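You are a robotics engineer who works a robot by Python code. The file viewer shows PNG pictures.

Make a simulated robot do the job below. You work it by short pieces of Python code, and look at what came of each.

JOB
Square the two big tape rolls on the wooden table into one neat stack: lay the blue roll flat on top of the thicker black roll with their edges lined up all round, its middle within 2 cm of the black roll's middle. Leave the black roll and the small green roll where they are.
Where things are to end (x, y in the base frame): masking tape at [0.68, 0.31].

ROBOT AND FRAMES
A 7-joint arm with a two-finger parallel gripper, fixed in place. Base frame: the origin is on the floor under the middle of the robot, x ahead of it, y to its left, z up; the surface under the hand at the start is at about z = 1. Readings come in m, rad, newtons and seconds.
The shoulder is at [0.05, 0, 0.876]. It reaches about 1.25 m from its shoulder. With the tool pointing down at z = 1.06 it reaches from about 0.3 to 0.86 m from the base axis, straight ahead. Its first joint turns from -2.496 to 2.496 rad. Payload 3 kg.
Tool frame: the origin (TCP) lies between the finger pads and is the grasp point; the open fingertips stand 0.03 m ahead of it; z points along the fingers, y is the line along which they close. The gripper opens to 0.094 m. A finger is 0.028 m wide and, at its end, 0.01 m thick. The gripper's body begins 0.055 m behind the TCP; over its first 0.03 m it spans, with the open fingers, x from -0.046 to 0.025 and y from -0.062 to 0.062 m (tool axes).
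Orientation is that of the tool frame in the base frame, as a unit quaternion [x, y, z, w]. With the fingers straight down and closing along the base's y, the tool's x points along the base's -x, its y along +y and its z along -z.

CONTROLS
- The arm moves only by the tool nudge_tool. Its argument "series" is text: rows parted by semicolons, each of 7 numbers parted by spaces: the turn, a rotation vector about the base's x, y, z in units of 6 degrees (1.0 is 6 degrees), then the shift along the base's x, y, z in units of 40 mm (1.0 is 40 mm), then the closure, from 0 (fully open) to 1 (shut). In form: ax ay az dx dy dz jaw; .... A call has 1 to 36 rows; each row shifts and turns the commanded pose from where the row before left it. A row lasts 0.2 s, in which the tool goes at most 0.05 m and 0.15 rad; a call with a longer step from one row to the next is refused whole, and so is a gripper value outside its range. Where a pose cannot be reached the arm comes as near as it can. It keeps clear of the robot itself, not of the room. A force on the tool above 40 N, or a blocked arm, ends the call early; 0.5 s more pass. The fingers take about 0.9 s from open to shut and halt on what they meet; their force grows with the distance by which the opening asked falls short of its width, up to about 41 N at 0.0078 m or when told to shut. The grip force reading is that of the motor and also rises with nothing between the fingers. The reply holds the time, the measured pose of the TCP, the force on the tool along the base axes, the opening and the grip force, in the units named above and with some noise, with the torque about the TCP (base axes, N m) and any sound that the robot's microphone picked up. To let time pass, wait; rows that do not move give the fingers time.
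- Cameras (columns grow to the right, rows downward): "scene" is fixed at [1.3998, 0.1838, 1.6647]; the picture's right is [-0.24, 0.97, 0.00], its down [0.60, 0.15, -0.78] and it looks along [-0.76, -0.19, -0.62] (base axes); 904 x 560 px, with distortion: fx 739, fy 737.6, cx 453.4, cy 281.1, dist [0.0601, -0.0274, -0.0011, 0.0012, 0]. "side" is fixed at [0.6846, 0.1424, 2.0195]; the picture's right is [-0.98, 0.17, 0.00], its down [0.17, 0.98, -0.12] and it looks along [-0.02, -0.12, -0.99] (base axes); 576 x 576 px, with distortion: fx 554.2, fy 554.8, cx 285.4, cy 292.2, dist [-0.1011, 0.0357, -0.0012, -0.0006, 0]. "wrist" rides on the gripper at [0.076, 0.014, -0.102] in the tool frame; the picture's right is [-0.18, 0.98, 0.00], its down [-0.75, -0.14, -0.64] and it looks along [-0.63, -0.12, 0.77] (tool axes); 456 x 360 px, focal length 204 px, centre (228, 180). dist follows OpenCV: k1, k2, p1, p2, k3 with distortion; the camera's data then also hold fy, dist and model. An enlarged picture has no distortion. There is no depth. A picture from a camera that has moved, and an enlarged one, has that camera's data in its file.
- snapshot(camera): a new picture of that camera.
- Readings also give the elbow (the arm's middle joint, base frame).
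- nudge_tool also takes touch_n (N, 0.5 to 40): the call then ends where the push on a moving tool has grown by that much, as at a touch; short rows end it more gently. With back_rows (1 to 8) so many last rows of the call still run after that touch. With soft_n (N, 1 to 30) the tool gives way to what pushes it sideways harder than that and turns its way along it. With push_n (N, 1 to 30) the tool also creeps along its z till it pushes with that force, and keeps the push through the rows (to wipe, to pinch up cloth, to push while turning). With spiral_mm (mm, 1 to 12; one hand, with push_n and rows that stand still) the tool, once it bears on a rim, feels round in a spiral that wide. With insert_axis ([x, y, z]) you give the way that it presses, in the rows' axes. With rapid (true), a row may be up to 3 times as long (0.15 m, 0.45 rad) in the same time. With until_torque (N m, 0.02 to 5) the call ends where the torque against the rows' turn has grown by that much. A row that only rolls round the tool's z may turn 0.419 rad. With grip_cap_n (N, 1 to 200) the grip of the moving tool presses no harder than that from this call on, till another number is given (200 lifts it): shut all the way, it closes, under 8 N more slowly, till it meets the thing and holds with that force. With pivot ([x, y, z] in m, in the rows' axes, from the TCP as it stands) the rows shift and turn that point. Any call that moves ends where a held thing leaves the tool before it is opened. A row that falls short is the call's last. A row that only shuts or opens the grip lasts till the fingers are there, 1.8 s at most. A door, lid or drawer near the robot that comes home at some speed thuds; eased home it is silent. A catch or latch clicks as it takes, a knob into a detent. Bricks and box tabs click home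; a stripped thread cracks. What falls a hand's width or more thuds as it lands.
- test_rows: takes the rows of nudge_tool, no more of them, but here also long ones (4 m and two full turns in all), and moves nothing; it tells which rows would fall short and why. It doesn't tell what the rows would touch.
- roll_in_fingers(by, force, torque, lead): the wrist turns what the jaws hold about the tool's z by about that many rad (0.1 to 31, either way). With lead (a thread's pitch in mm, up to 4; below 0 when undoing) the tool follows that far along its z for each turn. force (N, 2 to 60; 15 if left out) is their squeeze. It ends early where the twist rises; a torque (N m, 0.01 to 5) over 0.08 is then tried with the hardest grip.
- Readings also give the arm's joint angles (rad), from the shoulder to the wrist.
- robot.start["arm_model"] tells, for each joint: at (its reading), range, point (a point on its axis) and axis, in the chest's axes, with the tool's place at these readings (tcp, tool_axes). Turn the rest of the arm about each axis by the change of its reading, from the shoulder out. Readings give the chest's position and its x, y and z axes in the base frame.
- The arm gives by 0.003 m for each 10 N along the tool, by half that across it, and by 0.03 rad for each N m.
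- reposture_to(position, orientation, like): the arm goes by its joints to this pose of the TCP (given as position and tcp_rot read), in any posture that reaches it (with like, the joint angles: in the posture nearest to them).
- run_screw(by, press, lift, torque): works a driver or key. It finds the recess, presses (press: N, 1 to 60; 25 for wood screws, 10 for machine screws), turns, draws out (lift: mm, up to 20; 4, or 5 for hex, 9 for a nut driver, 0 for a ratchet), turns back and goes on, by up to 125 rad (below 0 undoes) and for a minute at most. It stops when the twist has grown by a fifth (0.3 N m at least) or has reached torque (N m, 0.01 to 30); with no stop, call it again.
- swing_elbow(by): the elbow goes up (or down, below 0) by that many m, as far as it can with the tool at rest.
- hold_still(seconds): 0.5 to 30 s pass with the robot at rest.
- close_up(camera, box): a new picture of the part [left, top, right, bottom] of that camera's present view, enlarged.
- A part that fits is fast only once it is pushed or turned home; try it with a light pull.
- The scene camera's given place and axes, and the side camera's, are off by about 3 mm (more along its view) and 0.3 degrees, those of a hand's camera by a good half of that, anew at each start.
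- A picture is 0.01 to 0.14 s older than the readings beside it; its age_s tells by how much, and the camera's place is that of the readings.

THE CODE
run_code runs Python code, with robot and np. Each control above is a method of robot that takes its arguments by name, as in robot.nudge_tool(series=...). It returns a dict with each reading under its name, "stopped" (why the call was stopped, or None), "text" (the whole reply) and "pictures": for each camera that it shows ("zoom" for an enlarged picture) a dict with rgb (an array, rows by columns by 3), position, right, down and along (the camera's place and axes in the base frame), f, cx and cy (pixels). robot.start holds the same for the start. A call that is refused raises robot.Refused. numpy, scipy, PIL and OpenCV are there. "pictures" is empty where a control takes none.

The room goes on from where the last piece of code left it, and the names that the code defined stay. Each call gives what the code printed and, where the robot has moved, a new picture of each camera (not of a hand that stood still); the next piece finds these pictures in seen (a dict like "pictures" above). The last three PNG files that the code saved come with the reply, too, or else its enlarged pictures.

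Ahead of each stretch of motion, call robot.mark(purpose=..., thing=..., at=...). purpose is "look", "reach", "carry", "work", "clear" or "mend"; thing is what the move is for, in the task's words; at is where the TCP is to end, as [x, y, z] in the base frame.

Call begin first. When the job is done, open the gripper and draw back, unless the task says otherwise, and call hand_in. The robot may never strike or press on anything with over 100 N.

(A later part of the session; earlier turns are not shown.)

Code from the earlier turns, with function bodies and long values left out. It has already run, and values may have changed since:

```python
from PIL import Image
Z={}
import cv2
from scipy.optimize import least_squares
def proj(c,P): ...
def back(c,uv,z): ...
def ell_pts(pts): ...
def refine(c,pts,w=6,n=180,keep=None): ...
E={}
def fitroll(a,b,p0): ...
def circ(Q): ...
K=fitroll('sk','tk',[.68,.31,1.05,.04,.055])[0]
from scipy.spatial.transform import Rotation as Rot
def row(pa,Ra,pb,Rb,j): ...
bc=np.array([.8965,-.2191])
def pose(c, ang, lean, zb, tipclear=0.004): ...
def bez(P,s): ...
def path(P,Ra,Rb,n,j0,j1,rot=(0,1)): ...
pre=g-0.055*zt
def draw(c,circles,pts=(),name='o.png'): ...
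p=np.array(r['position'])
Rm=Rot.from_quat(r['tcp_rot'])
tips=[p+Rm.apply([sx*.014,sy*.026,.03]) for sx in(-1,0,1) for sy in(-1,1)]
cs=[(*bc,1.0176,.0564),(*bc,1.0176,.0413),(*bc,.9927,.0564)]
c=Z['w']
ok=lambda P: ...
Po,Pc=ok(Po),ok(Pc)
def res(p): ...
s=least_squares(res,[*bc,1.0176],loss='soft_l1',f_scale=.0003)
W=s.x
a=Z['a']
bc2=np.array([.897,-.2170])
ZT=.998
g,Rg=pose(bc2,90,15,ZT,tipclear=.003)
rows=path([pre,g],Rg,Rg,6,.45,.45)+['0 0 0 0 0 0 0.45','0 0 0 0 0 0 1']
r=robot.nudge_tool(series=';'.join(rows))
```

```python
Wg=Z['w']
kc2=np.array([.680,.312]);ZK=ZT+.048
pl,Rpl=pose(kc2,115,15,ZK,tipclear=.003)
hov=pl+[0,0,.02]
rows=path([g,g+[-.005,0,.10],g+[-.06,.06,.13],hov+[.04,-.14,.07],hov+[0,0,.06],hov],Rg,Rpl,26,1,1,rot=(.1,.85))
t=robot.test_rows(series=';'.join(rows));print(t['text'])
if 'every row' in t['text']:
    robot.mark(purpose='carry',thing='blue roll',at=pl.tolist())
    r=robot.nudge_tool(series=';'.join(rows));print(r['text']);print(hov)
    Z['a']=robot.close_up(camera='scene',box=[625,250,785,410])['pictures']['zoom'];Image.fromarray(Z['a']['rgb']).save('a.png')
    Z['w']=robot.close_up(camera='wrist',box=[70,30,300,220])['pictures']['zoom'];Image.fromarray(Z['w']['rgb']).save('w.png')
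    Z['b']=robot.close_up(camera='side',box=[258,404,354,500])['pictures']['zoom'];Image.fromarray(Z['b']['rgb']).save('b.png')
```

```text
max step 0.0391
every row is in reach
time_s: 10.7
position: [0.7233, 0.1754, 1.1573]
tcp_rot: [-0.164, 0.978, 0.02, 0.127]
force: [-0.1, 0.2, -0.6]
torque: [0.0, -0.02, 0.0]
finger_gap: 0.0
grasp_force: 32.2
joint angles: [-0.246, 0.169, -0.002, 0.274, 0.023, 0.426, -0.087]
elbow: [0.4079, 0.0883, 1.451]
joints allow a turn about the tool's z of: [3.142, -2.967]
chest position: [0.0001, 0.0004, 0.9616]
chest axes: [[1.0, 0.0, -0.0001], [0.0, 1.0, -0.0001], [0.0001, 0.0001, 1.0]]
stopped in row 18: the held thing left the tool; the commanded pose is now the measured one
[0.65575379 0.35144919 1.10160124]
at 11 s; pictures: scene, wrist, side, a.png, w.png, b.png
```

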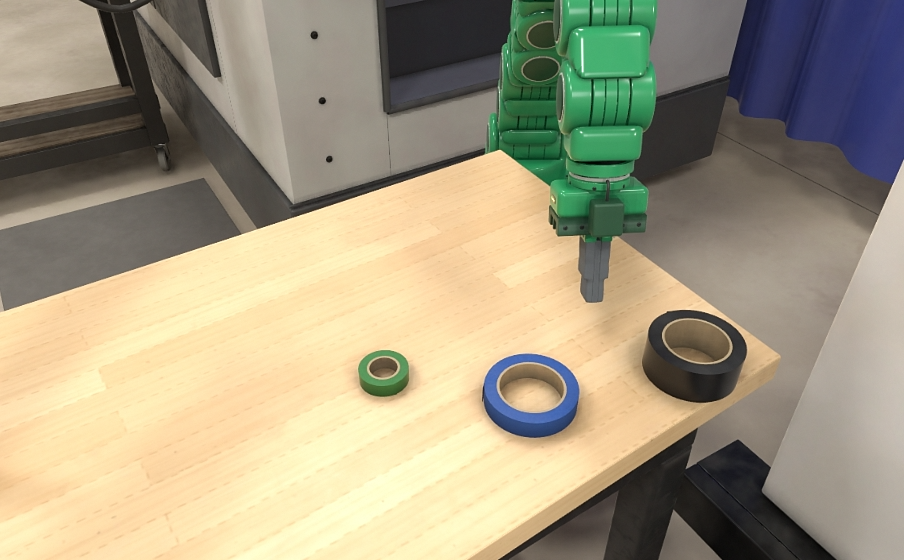

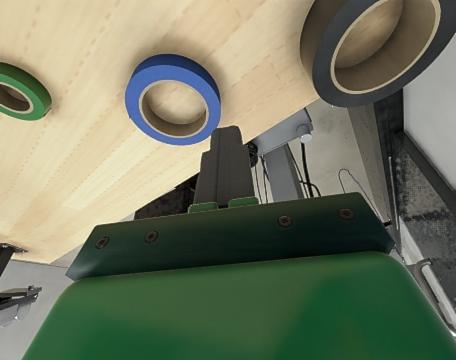

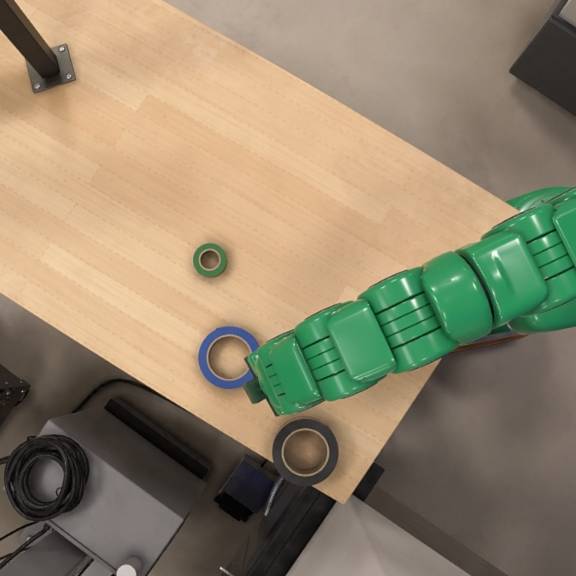

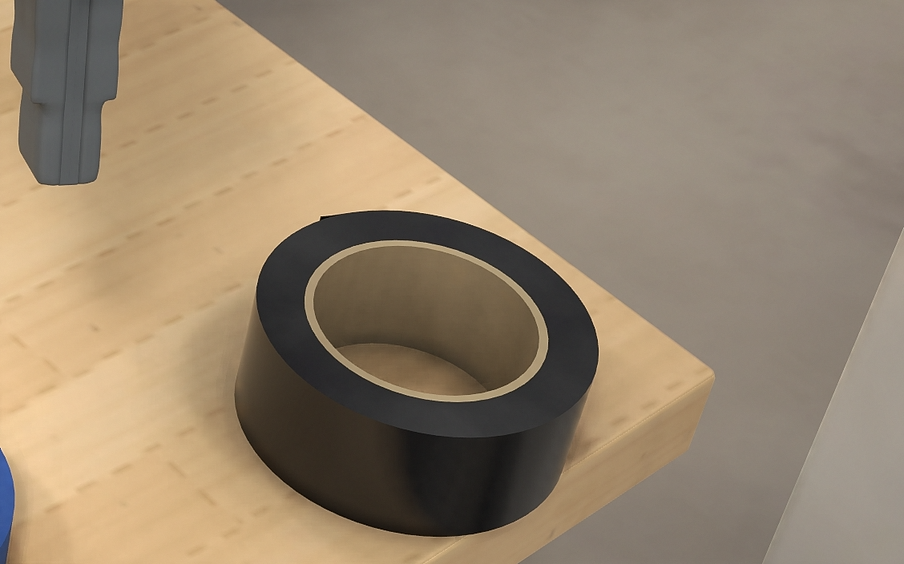

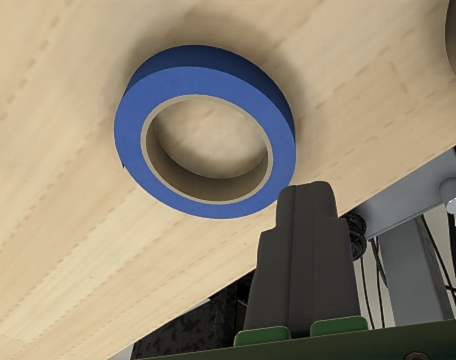

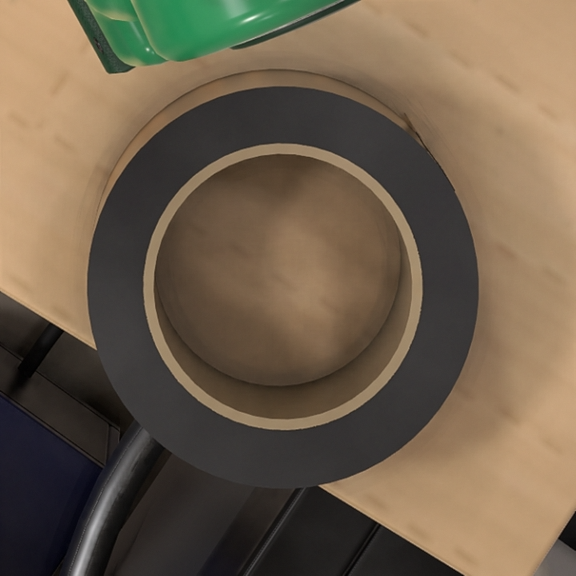

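```python
Z['sb2']=robot.close_up(camera='scene',box=[466,335,596,455])['pictures']['zoom']
Z['tb2']=robot.close_up(camera='side',box=[181,309,277,405])['pictures']['zoom']
Z['wb2']=robot.close_up(camera='wrist',box=[105,45,240,155])['pictures']['zoom']
Z['wk2']=robot.close_up(camera='wrist',box=[296,0,456,126])['pictures']['zoom']
Image.fromarray(Z['sb2']['rgb']).save('a.png');Image.fromarray(Z['tb2']['rgb']).save('b.png')
Image.fromarray(np.hstack([Z['wb2']['rgb'],Z['wk2']['rgb']])).save('w.png')
def cen(im,box):
    x=im[box[1]:box[3],box[0]:box[2]].astype(float);m=(x[...,1]>x[...,0]*1.15)&(x[...,1]>x[...,2]*1.15);return np.argwhere(m).mean(0)
print('green px',cen(robot.start['pictures']['side']['rgb'],(185,235,235,285)),cen(seen['side']['rgb'],(185,235,235,285)))
Pk=refine(Z['b'],[(144,286),(283,143),(423,286),(283,430),(184,186),(382,388)],w=5);print('black',circ(back(Z['b'],Pk,K[2])))
```

```text
green px [25.19144144 24.84009009] [25.25675676 24.72747748]
black [0.67922312 0.30944725 0.04123147]
at 11 s; pictures: a.png, b.png, w.png
```

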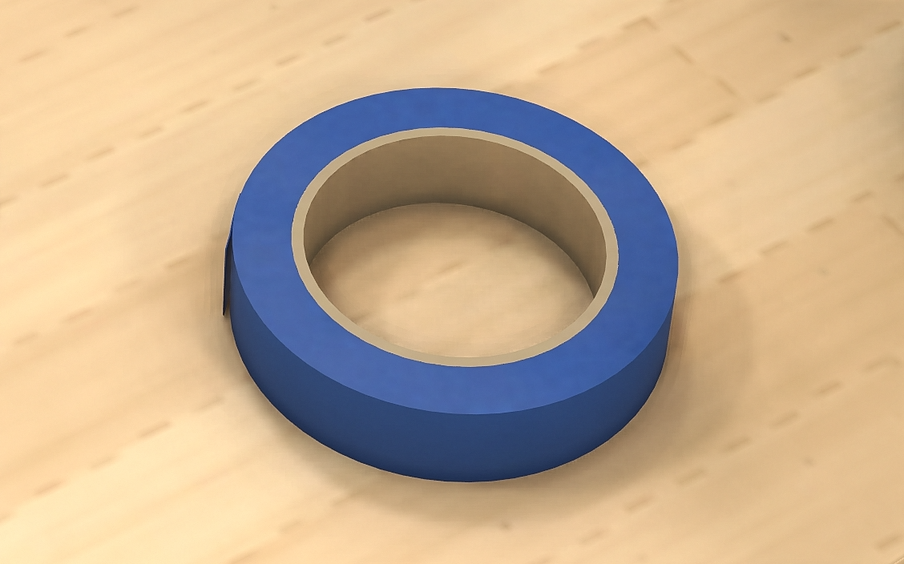

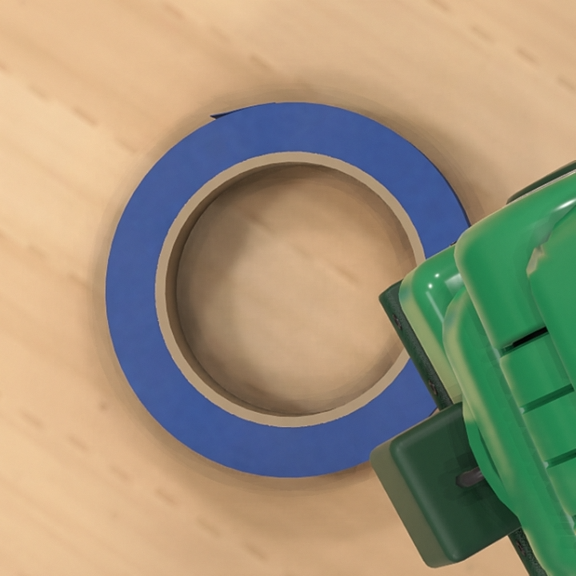

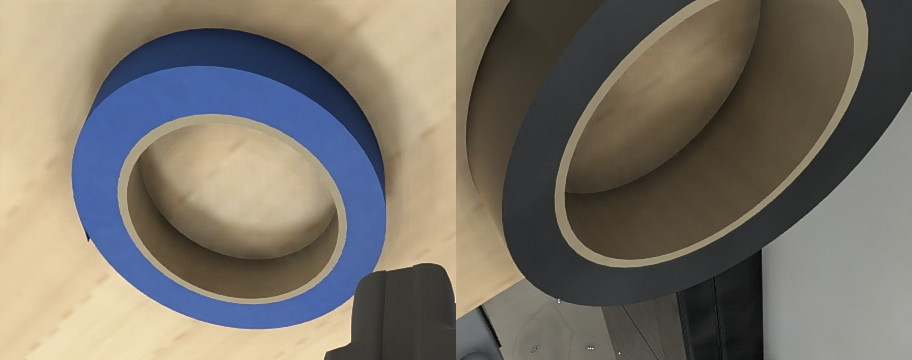

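```python
E['sb2_core']=refine(Z['sb2'],[(292,238),(440,127),(618,255),(470,366),(340,157),(570,335),(570,168),(345,328)],w=5)
E['sb2_out']=refine(Z['sb2'],[(232,238),(435,88),(678,262),(475,414),(300,126),(620,366),(610,141),(300,358)])
E['tb2_core']=refine(Z['tb2'],[(155,290),(292,152),(290,427),(195,192),(195,388),(390,193),(388,388)],w=5)
E['tb2_out']=refine(Z['tb2'],[(106,290),(292,102),(290,477),(160,158),(160,422),(425,158)])
E['tb2_core']=E['tb2_core'][E['tb2_core'][:,0]<370];E['tb2_out']=E['tb2_out'][E['tb2_out'][:,0]<360]
B2=fitroll('sb2','tb2',[.79,.14,1.02,.04,.055]);print('fixed',B2)
def fitw(c,sets,p0):
    def res(p):return np.concatenate([np.hypot(*(back(c,P,p[2])[:,:2]-p[:2]).T)-rr for P,rr in sets])
    s=least_squares(res,p0,loss='soft_l1',f_scale=.0003);return s.x,np.median(abs(s.fun))
c=Z['wb2']
Po=refine(c,[(72,172),(198,66),(386,222),(260,329),(110,95),(320,106),(130,278)],w=4)
Pc=refine(c,[(118,190),(215,114),(347,224),(255,304),(150,133),(305,148),(160,269)],w=4)
Po=Po[~((Po[:,0]>330)&(Po[:,1]>255))]
print('wrist blue',fitw(c,[(Po,.0562),(Pc,.0411)],[.79,.14,1.02]))
c=Z['wk2']
Pc=refine(c,[(99,197),(165,268),(412,35),(130,112),(200,32),(300,218),(385,122),(115,248)],w=4);Pc=Pc[Pc[:,1]>8]
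Po=refine(c,[(46,205),(140,306),(80,95),(150,10),(305,246),(400,163),(70,275)],w=4);Po=Po[(Po[:,1]>8)&(Po[:,0]<445)]
print('wrist black',fitw(c,[(Po,.0576),(Pc,.0411)],[.68,.31,1.045]))
pc=np.array(r['position']);Rc=Rot.from_quat(r['tcp_rot'])
print(Z['a']['f'],proj(Z['a'],pc+Rc.apply([-.011,0,.03])),back(Z['a'],[(70,184)],(pc+Rc.apply([-.011,0,.03]))[2])-(pc+Rc.apply([-.011,0,.03])))
for ang in (100,110,120,135):
    g2,Rg2=pose(B2[0][:2],ang,0,ZT,.002);pl2,Rp2=pose(kc2,ang,0,ZK,.002)
    S=[(pc,Rc),(g2+[0,0,.06],Rg2),(g2,Rg2),(g2+[0,0,.08],Rg2),(pl2+[0,0,.03],Rp2),(pl2,Rp2),(pl2+[-.02,0,.11],Rp2)]
    print(ang,g2,robot.test_rows(series=';'.join(row(*a,*b,.5) for a,b in zip(S,S[1:])))['text'])
```

```text
fixed (array([0.78367456, 0.12560599, 1.01662901, 0.04137302, 0.05638503]), np.float64(0.0004315654674267484))
wrist blue (array([0.78383436, 0.12640367, 1.0235354 ]), np.float64(0.00010362737971209013))
wrist black (array([0.67939082, 0.31124056, 1.04647689]), np.float64(7.679837157883312e-05))
2612.9 [[ 62.99218855 167.9713698 ]] [[0.00750149 0.00294962 0.        ]]
100 [0.77568674 0.17090714 1.03      ] every row is in reach
110 [0.76794163 0.16883185 1.03      ] every row is in reach
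120 [0.76067456 0.16544316 1.03      ] every row is in reach
135 [0.75114764 0.1581329  1.03      ] every row is in reach
at 11 s; pictures: scene, wrist, side
```

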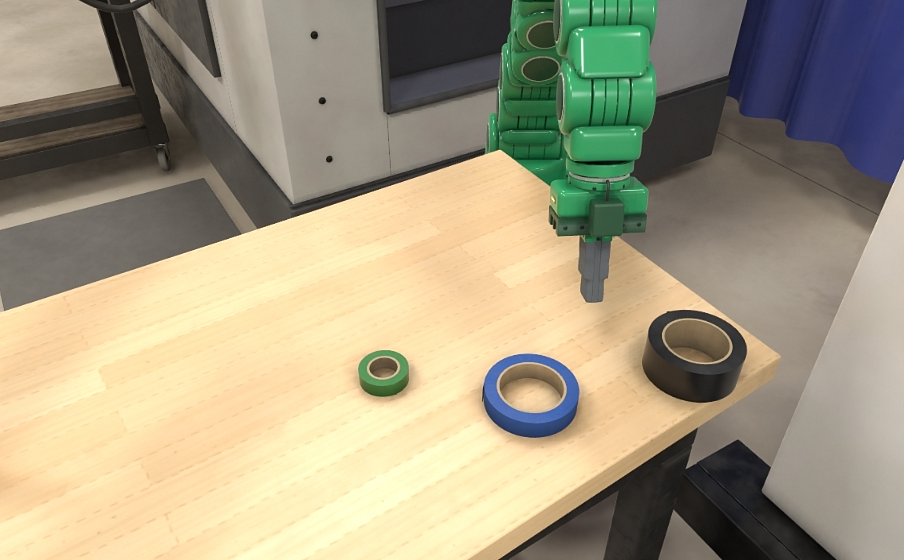

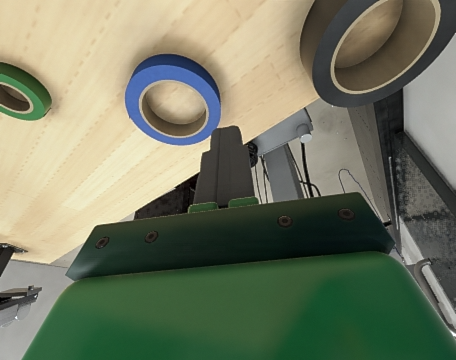

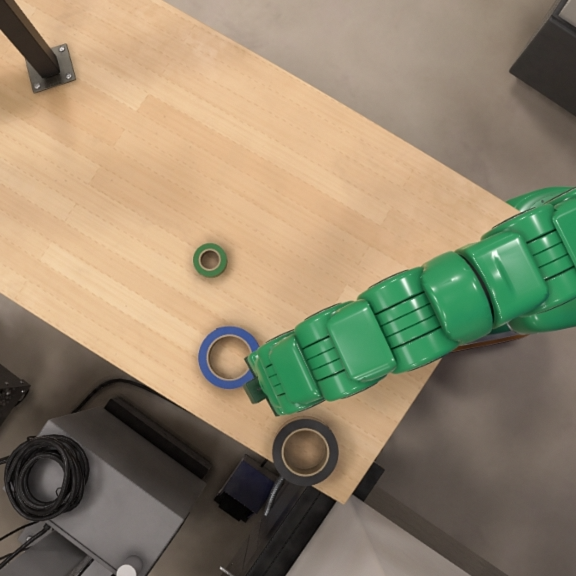

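```python
bc3=np.array([.7838,.1260]);ZT=.999
g2,Rg2=pose(bc3,110,0,ZT,.002);print(g2)
rows=path([pc,g2+[0,0,.11],g2+[0,0,.08],g2],Rc,Rg2,12,.45,.45,rot=(0,.6))+['0 0 0 0 0 0 0.45','0 0 0 0 0 0 1']
t=robot.test_rows(series=';'.join(rows));print(t['text'])
if 'every row' in t['text']:
    robot.mark(purpose='mend',thing='blue roll',at=g2.tolist())
    r=robot.nudge_tool(series=';'.join(rows),grip_cap_n=30);print(r['text'])
    Z['a']=robot.close_up(camera='scene',box=[456,315,626,455])['pictures']['zoom'];Image.fromarray(Z['a']['rgb']).save('a.png')
    Z['w']=robot.close_up(camera='wrist',box=[70,30,300,220])['pictures']['zoom'];Image.fromarray(Z['w']['rgb']).save('w.png')
```

```text
[0.76806707 0.16922586 1.031     ]
max step 0.0189
every row is in reach
time_s: 15.1
position: [0.7676, 0.1691, 1.0314]
tcp_rot: [-0.174, 0.985, 0.0, 0.001]
force: [0.2, 0.4, 0.7]
mean force: [-0.09, -0.1, -0.19]
torque: [0.02, 0.01, 0.01]
finger_gap: 0.0186
grasp_force: 23.9
joint angles: [-0.225, 0.279, -0.003, 0.201, 0.007, 0.499, -0.119]
elbow: [0.5152, 0.1082, 1.3519]
joints allow a turn about the tool's z of: [2.967, -2.793]
chest position: [0.0001, 0.0004, 0.9616]
chest axes: [[1.0, 0.0, -0.0001], [0.0, 1.0, 0.0], [0.0001, 0.0, 1.0]]
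at 15 s; pictures: scene, wrist, side, a.png, w.png
```

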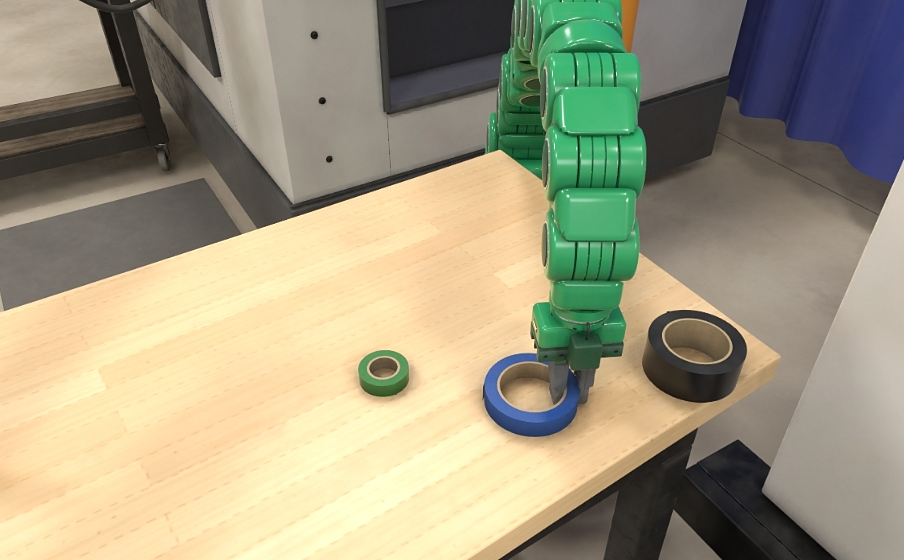

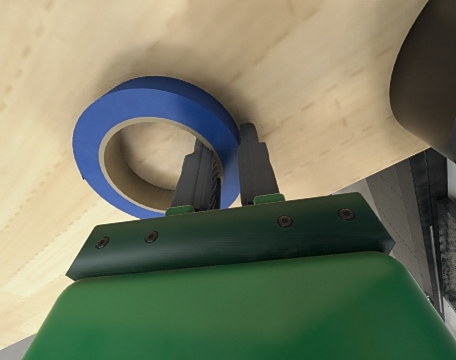

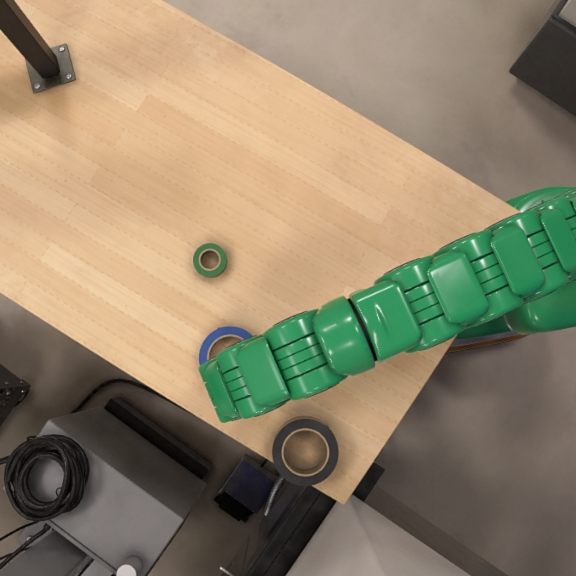

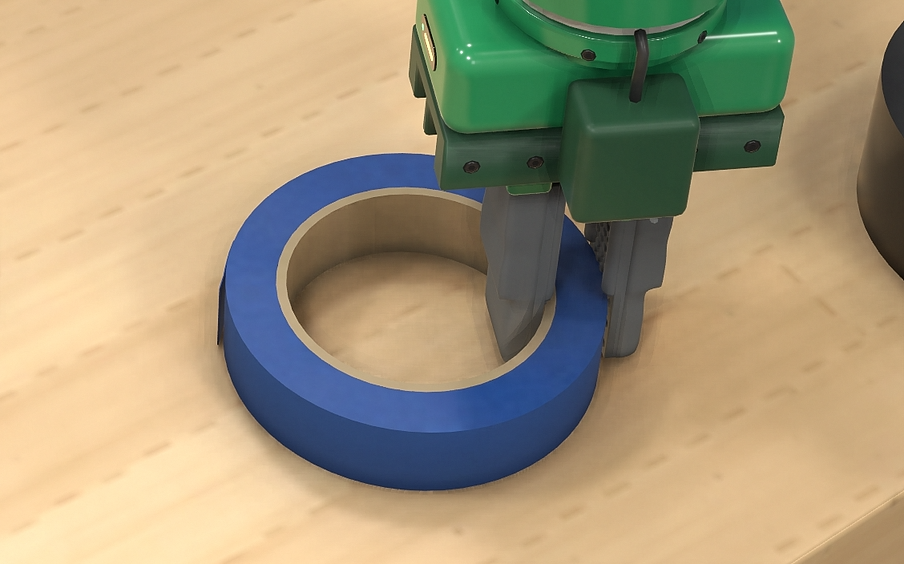

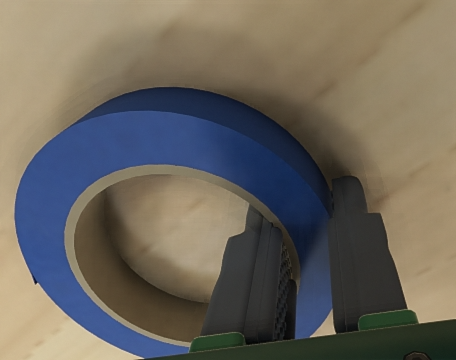

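```python
Wg2=Z['w']
kc3=np.array([.6794,.3110]);ZK=1.0468
pl2,Rp2=pose(kc3,110,0,ZK,.002)
up=g2+[-.008,.014,.062]
rows=path([g2,g2+[0,0,.04],up],Rg2,Rg2,7,1,1)
robot.mark(purpose='carry',thing='blue roll',at=pl2.tolist())
r=robot.nudge_tool(series=';'.join(rows));print(r['text'])
W1=robot.close_up(camera='wrist',box=[70,30,300,220])['pictures']['zoom']
Z['a']=robot.close_up(camera='scene',box=[466,275,636,435])['pictures']['zoom'];Image.fromarray(Z['a']['rgb']).save('a.png')
def bm(c):
    x=c['rgb'].astype(float);return (x[...,2]>x[...,0]*1.5)&(x[...,2]>40)
o=np.zeros_like(W1['rgb']);o[...,0]=bm(Wg2)*255;o[...,1]=bm(W1)*255
Image.fromarray(np.hstack([W1['rgb'],o])).save('w.png')
```

```text
max step 0.0145
time_s: 16.9
position: [0.7598, 0.1849, 1.0916]
tcp_rot: [-0.174, 0.985, 0.0, 0.002]
force: [0.0, 0.0, -1.4]
torque: [0.04, 0.0, -0.02]
finger_gap: 0.0186
grasp_force: 24.8
joint angles: [-0.236, 0.272, -0.012, 0.162, 0.016, 0.555, -0.094]
elbow: [0.4989, 0.1178, 1.3758]
joints allow a turn about the tool's z of: [3.316, -2.793]
chest position: [0.0001, 0.0004, 0.9616]
chest axes: [[1.0, 0.0, -0.0001], [0.0, 1.0, 0.0], [0.0001, 0.0, 1.0]]
at 17 s; pictures: scene, wrist, side, a.png, w.png
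```

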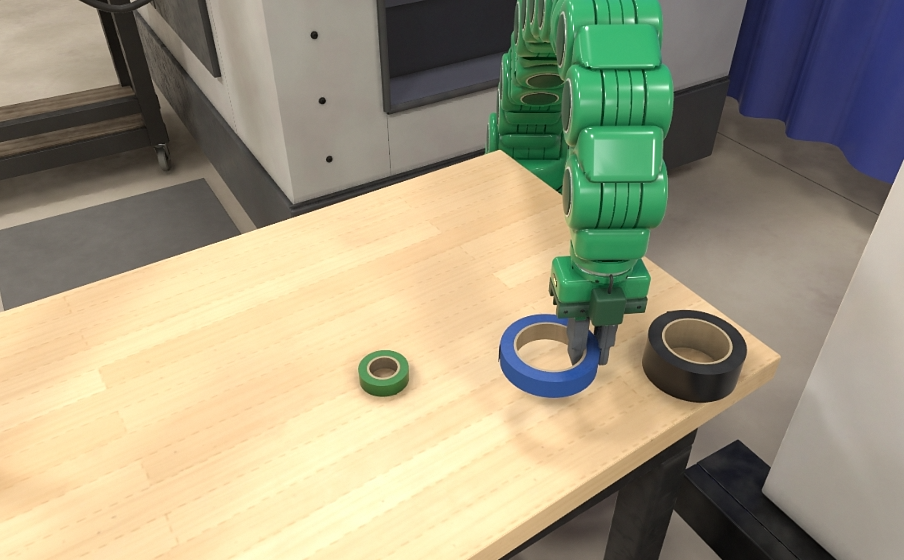

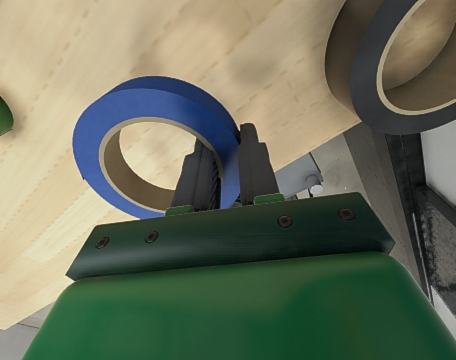

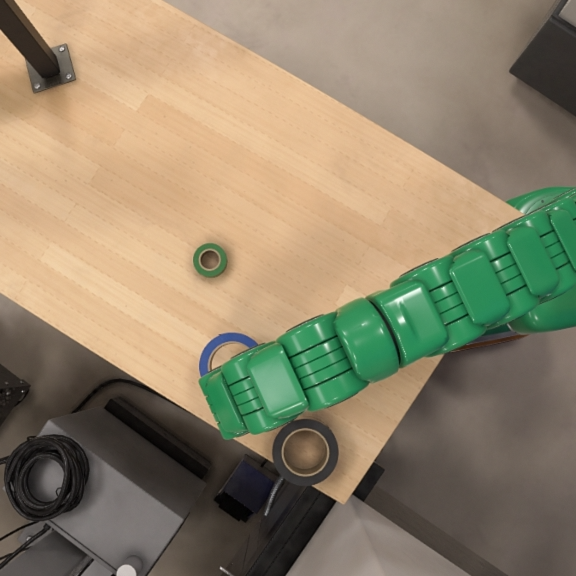

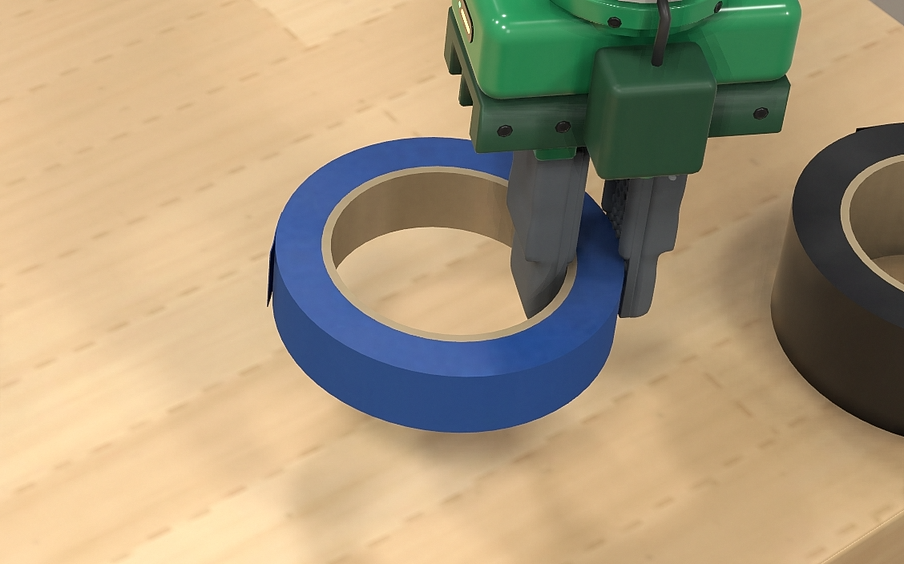

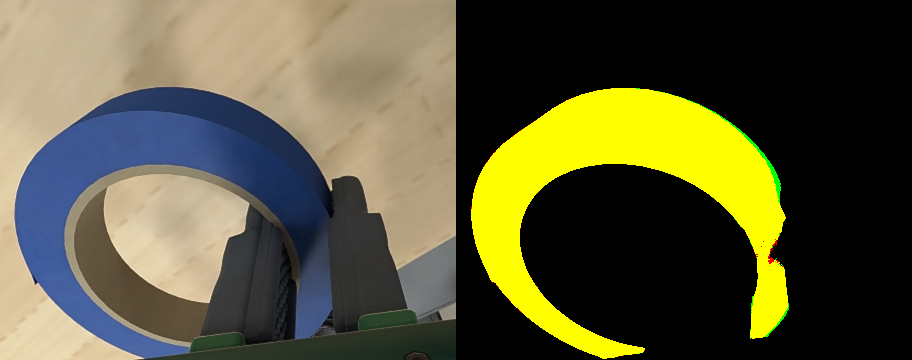

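```python
c=W1
Po=refine(c,[(15,212),(60,136),(160,111),(260,145),(318,215),(40,290),(130,355),(331,270)],w=5)
Po=Po[(Po[:,1]<345)&((Po[:,0]<180)|((Po[:,1]<170)))]
Pc=refine(c,[(64,240),(95,182),(165,164),(240,184),(285,228),(95,310),(185,348),(299,280)],w=4)
Pc=Pc[(Pc[:,0]<180)|(Pc[:,1]<205)]
a=Z['a']
So=refine(a,[(274,245),(330,168),(440,137),(470,377),(340,335),(580,345),(622,265)],w=5);So=So[(So[:,0]<465)|(So[:,1]>325)]
Sc=refine(a,[(322,245),(360,188),(440,166),(460,342),(370,315),(545,318),(577,262)],w=4);Sc=Sc[(Sc[:,0]<495)]
def fit3(c,sets,p0):
    def res(p):
        n=np.array([p[3],p[4],1]);n/=np.linalg.norm(n);o=[]
        for P,rr in sets:
            d=back(c,P,1.0)-c['position'];t=((p[:3]-c['position'])@n)/(d@n);Q=c['position']+d*t[:,None]
            o.append(np.linalg.norm(Q-p[:3],axis=1)-rr)
        return np.concatenate(o)
    s=least_squares(res,p0,loss='soft_l1',f_scale=.0002);return s.x.round(4),np.median(abs(s.fun))
print(fit3(c,[(Po,.0562),(Pc,.0411)],[.775,.14,1.084,0,0]),fitw(c,[(Po,.0562),(Pc,.0411)],[.775,.14,1.084]))
print(fit3(a,[(So,.0564),(Sc,.0413)],[.775,.14,1.08,0,0]))
print('ref flat',fit3(Z['sb2'],[(E['sb2_out'],.0564),(E['sb2_core'],.0413)],[.78,.126,1.02,0,0]))
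print('expected',np.array(r['position'])+(np.r_[bc3,1.0235]-[0.7676,0.1691,1.0314]))
```

```text
(array([ 7.762e-01,  1.420e-01,  1.085e+00, -5.000e-04,  2.000e-04]), np.float64(8.881216415468351e-05)) (array([0.77617196, 0.14204735, 1.08502013]), np.float64(9.101528414814236e-05))
(array([ 7.7490e-01,  1.4190e-01,  1.0787e+00, -2.5000e-03, -5.0000e-04]), np.float64(5.7329838960534785e-05))
ref flat (array([ 7.8390e-01,  1.2610e-01,  1.0169e+00, -3.0000e-03,  5.0000e-04]), np.float64(5.190472713122868e-05))
expected [0.776  0.1418 1.0837]
at 17 s; pictures: none, as the robot has not moved
```

```python
pl2=np.array([.6632,.3539,1.0785]);hov=pl2+[0,0,.009]
rows=path([up,up*.7+hov*.3+[0,0,.012],hov+[.004,-.007,.022],hov],Rg2,Rg2,14,1,1)
robot.mark(purpose='carry',thing='blue roll',at=pl2.tolist())
r=robot.nudge_tool(series=';'.join(rows));print(r['text'])
if r['stopped'] is None and r['finger_gap']>.016 and np.linalg.norm(np.array(r['position'])[:2]-pl2[:2])<.003:
    r=robot.nudge_tool(series=';'.join(['0 0 0 0 0 -0.075 1']*2+['0 0 0 0 0 -0.04 1']*4),touch_n=2.5);print(r['text'])
Z['a']=robot.close_up(camera='scene',box=[625,260,785,410])['pictures']['zoom'];Image.fromarray(Z['a']['rgb']).save('a.png')
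Z['w']=robot.close_up(camera='wrist',box=[60,10,310,220])['pictures']['zoom'];Image.fromarray(Z['w']['rgb']).save('w.png')
```

```text
max step 0.0223
time_s: 20.1
position: [0.6633, 0.3547, 1.0862]
tcp_rot: [-0.174, 0.985, 0.0, 0.001]
force: [-0.5, -0.4, -0.8]
torque: [0.04, 0.01, -0.02]
finger_gap: 0.0186
grasp_force: 24.3
joint angles: [-0.386, 0.246, -0.093, 0.202, 0.138, 0.527, 0.166]
elbow: [0.4351, 0.2255, 1.391]
joints allow a turn about the tool's z of: [2.793, -3.142]
chest position: [0.0001, 0.0005, 0.9616]
chest axes: [[1.0, 0.0, -0.0001], [0.0, 1.0, -0.0001], [0.0001, 0.0001, 1.0]]
time_s: 21.7
position: [0.6632, 0.3539, 1.0774]
tcp_rot: [-0.174, 0.985, 0.0, 0.001]
force: [0.3, -0.8, 2.0]
torque: [-0.03, 0.0, 0.01]
finger_gap: 0.0186
grasp_force: 25.0
joint angles: [-0.386, 0.246, -0.094, 0.209, 0.138, 0.518, 0.164]
elbow: [0.4339, 0.2244, 1.3871]
joints allow a turn about the tool's z of: [2.793, -3.142]
chest position: [0.0001, 0.0005, 0.9616]
chest axes: [[1.0, 0.0, -0.0001], [0.0, 1.0, -0.0001], [0.0001, 0.0001, 1.0]]
stopped in row 6: the force on the tool changed by as much as was asked; the commanded pose now lies on the row's line, as far along as the tool got
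at 22 s; pictures: scene, wrist, side, a.png, w.png
```

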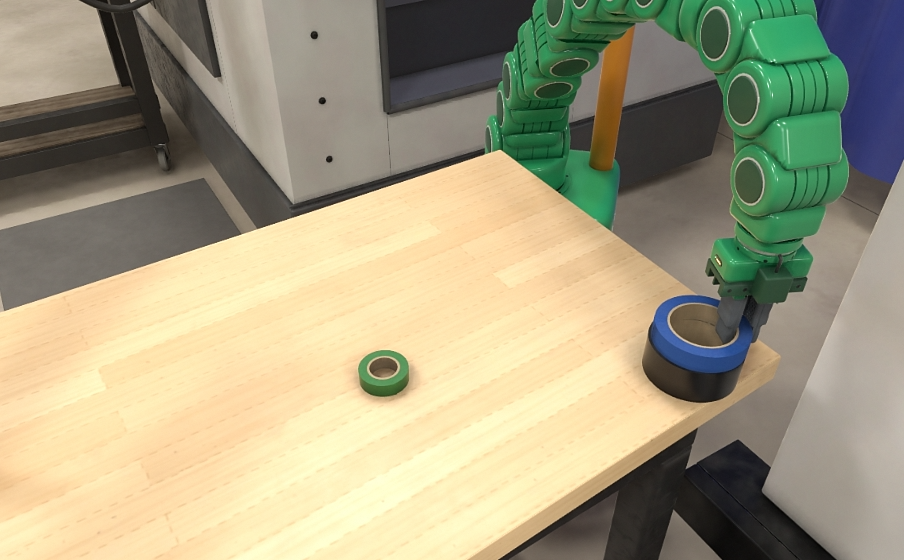

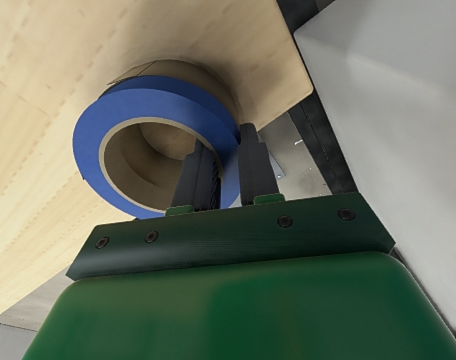

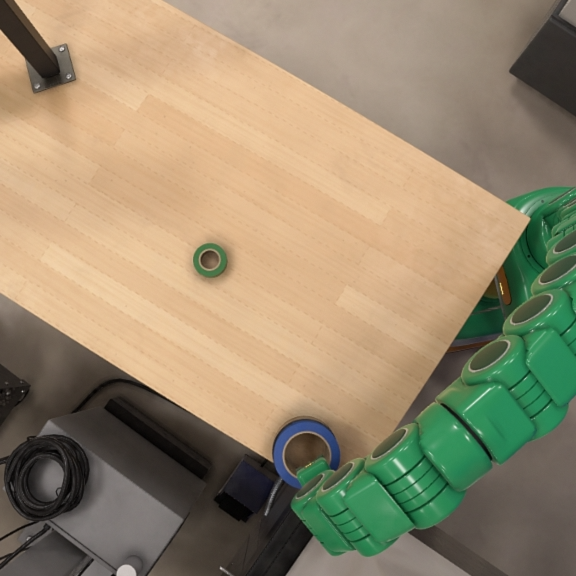

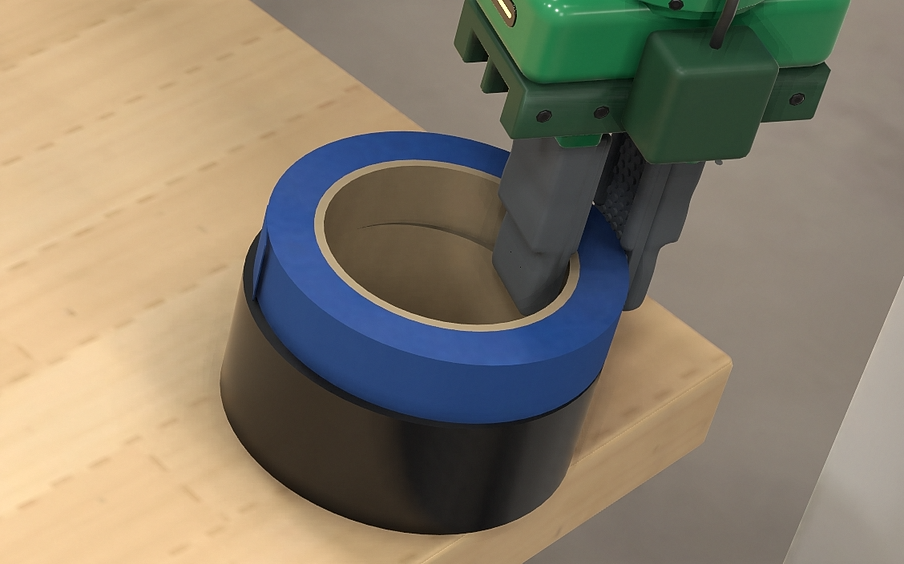

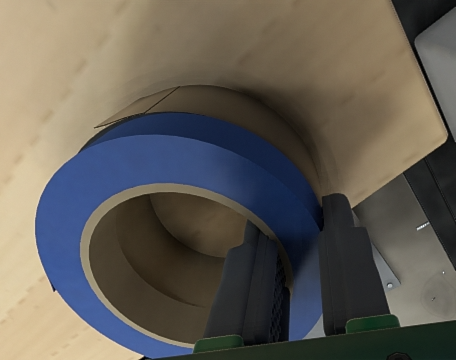

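```python
pc=np.array(r['position']);end=np.array([.57,.30,1.20])
rows=path([pc,pc+[0,0,.08],pc+[0,0,.11],end],Rg2,Rg2,11,.5,.5)
rows=[x if i<6 else ' '.join(x.split()[:6]+['0']) for i,x in enumerate(rows)]
rows=['0 0 0 0 0 0 0.5']+rows
t=robot.test_rows(series=';'.join(rows));print(t['text'])
robot.mark(purpose='clear',thing='blue roll',at=end.tolist())
r=robot.nudge_tool(series=';'.join(rows));print(r['text'])
Z['sf']=robot.close_up(camera='scene',box=[630,285,760,410])['pictures']['zoom'];Image.fromarray(Z['sf']['rgb']).save('a.png')
Z['tf']=robot.close_up(camera='side',box=[258,404,354,500])['pictures']['zoom'];Image.fromarray(Z['tf']['rgb']).save('b.png')
```

```text
max step 0.0271
every row is in reach
time_s: 24.9
position: [0.5699, 0.3002, 1.2017]
tcp_rot: [-0.174, 0.985, -0.002, 0.004]
force: [-0.4, 0.1, 0.1]
torque: [0.01, 0.02, 0.0]
finger_gap: 0.0933
grasp_force: 0.0
joint angles: [-0.393, 0.141, -0.087, 0.255, 0.152, 0.562, 0.134]
elbow: [0.3307, 0.1765, 1.4844]
joints allow a turn about the tool's z of: [2.967, -3.316]
chest position: [0.0001, 0.0005, 0.9616]
chest axes: [[1.0, 0.0, -0.0001], [0.0, 1.0, -0.0001], [0.0001, 0.0001, 1.0]]
at 25 s; pictures: scene, wrist, side, a.png, b.png
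```

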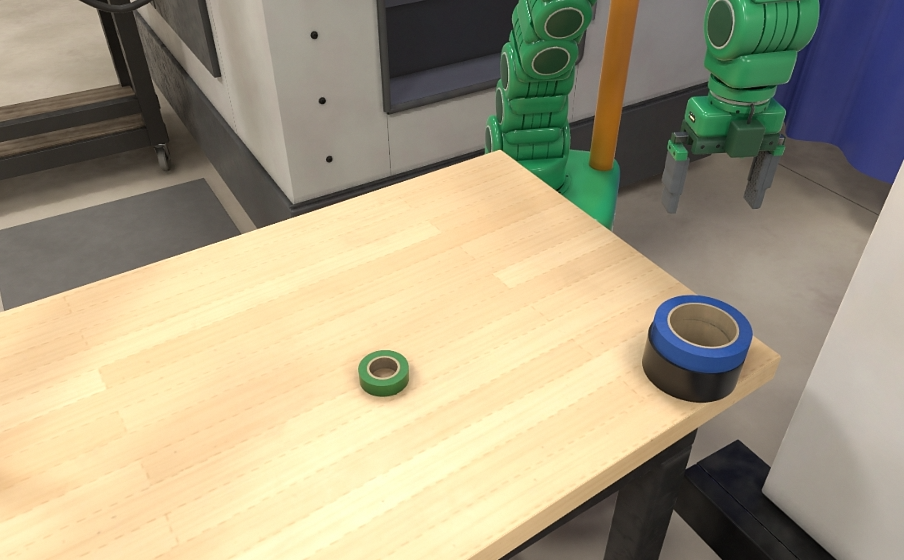

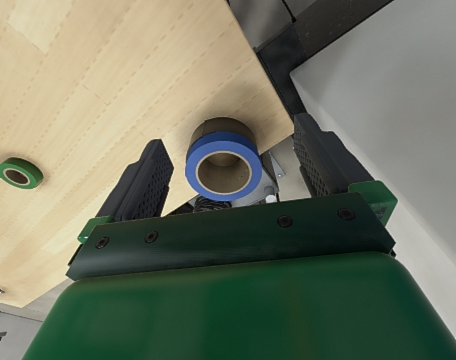

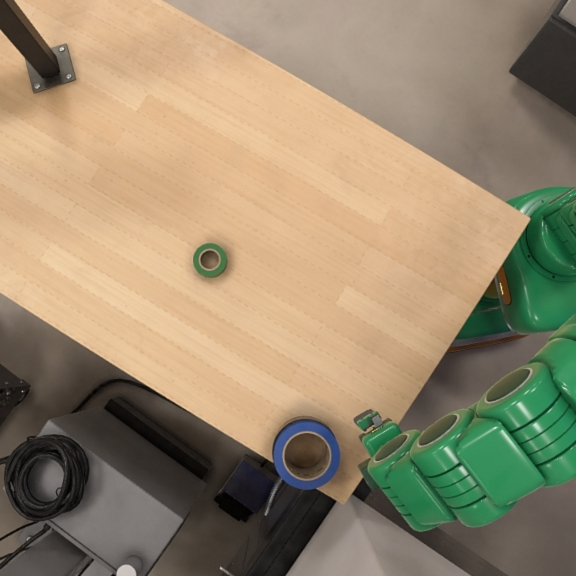

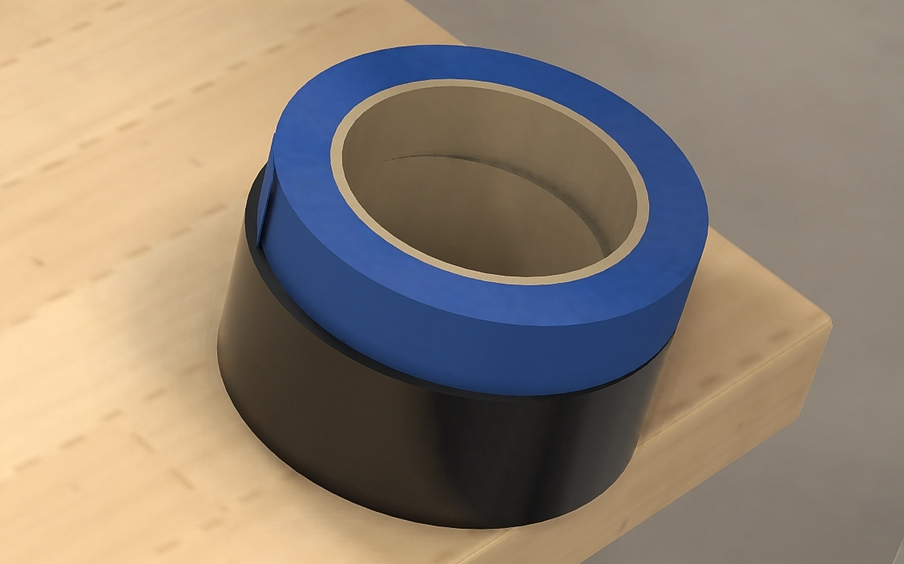

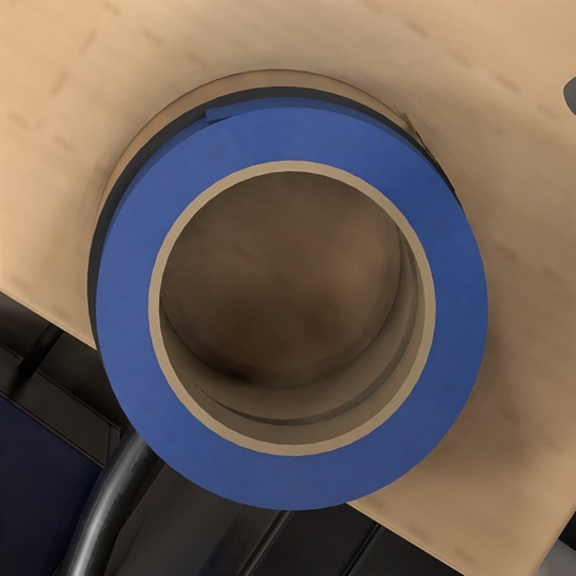

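```python
E['sf_core']=refine(Z['sf'],[(331,157),(450,79),(649,205),(528,285),(370,98),(620,258),(590,123),(400,248)],w=5)
E['sf_out']=refine(Z['sf'],[(273,150),(435,44),(709,220),(545,326),(330,68),(665,298),(620,97),(350,265)])
E['tf_core']=refine(Z['tf'],[(149,308),(292,160),(435,308),(292,456),(191,204),(393,412)],w=5)
E['tf_out']=refine(Z['tf'],[(97,308),(292,106),(487,308),(292,510),(154,166),(430,450)],w=4)
F=fitroll('sf','tf',[.68,.31,1.065,.041,.056]);print(F,'offset mm',(F[0][:3]-K[:3])*1000)
print('green px',cen(seen['side']['rgb'],(185,235,235,285)))
```

```text
(array([0.67788684, 0.31249379, 1.06472742, 0.04133292, 0.05635575]), np.float64(0.0007682743149596237)) offset mm [-1.35086905  1.99693604 25.20429766]
green px [25.25282167 24.77878104]
at 25 s; pictures: none, as the robot has not moved
```

Request:
hand_in()

```text
Handed in.
```

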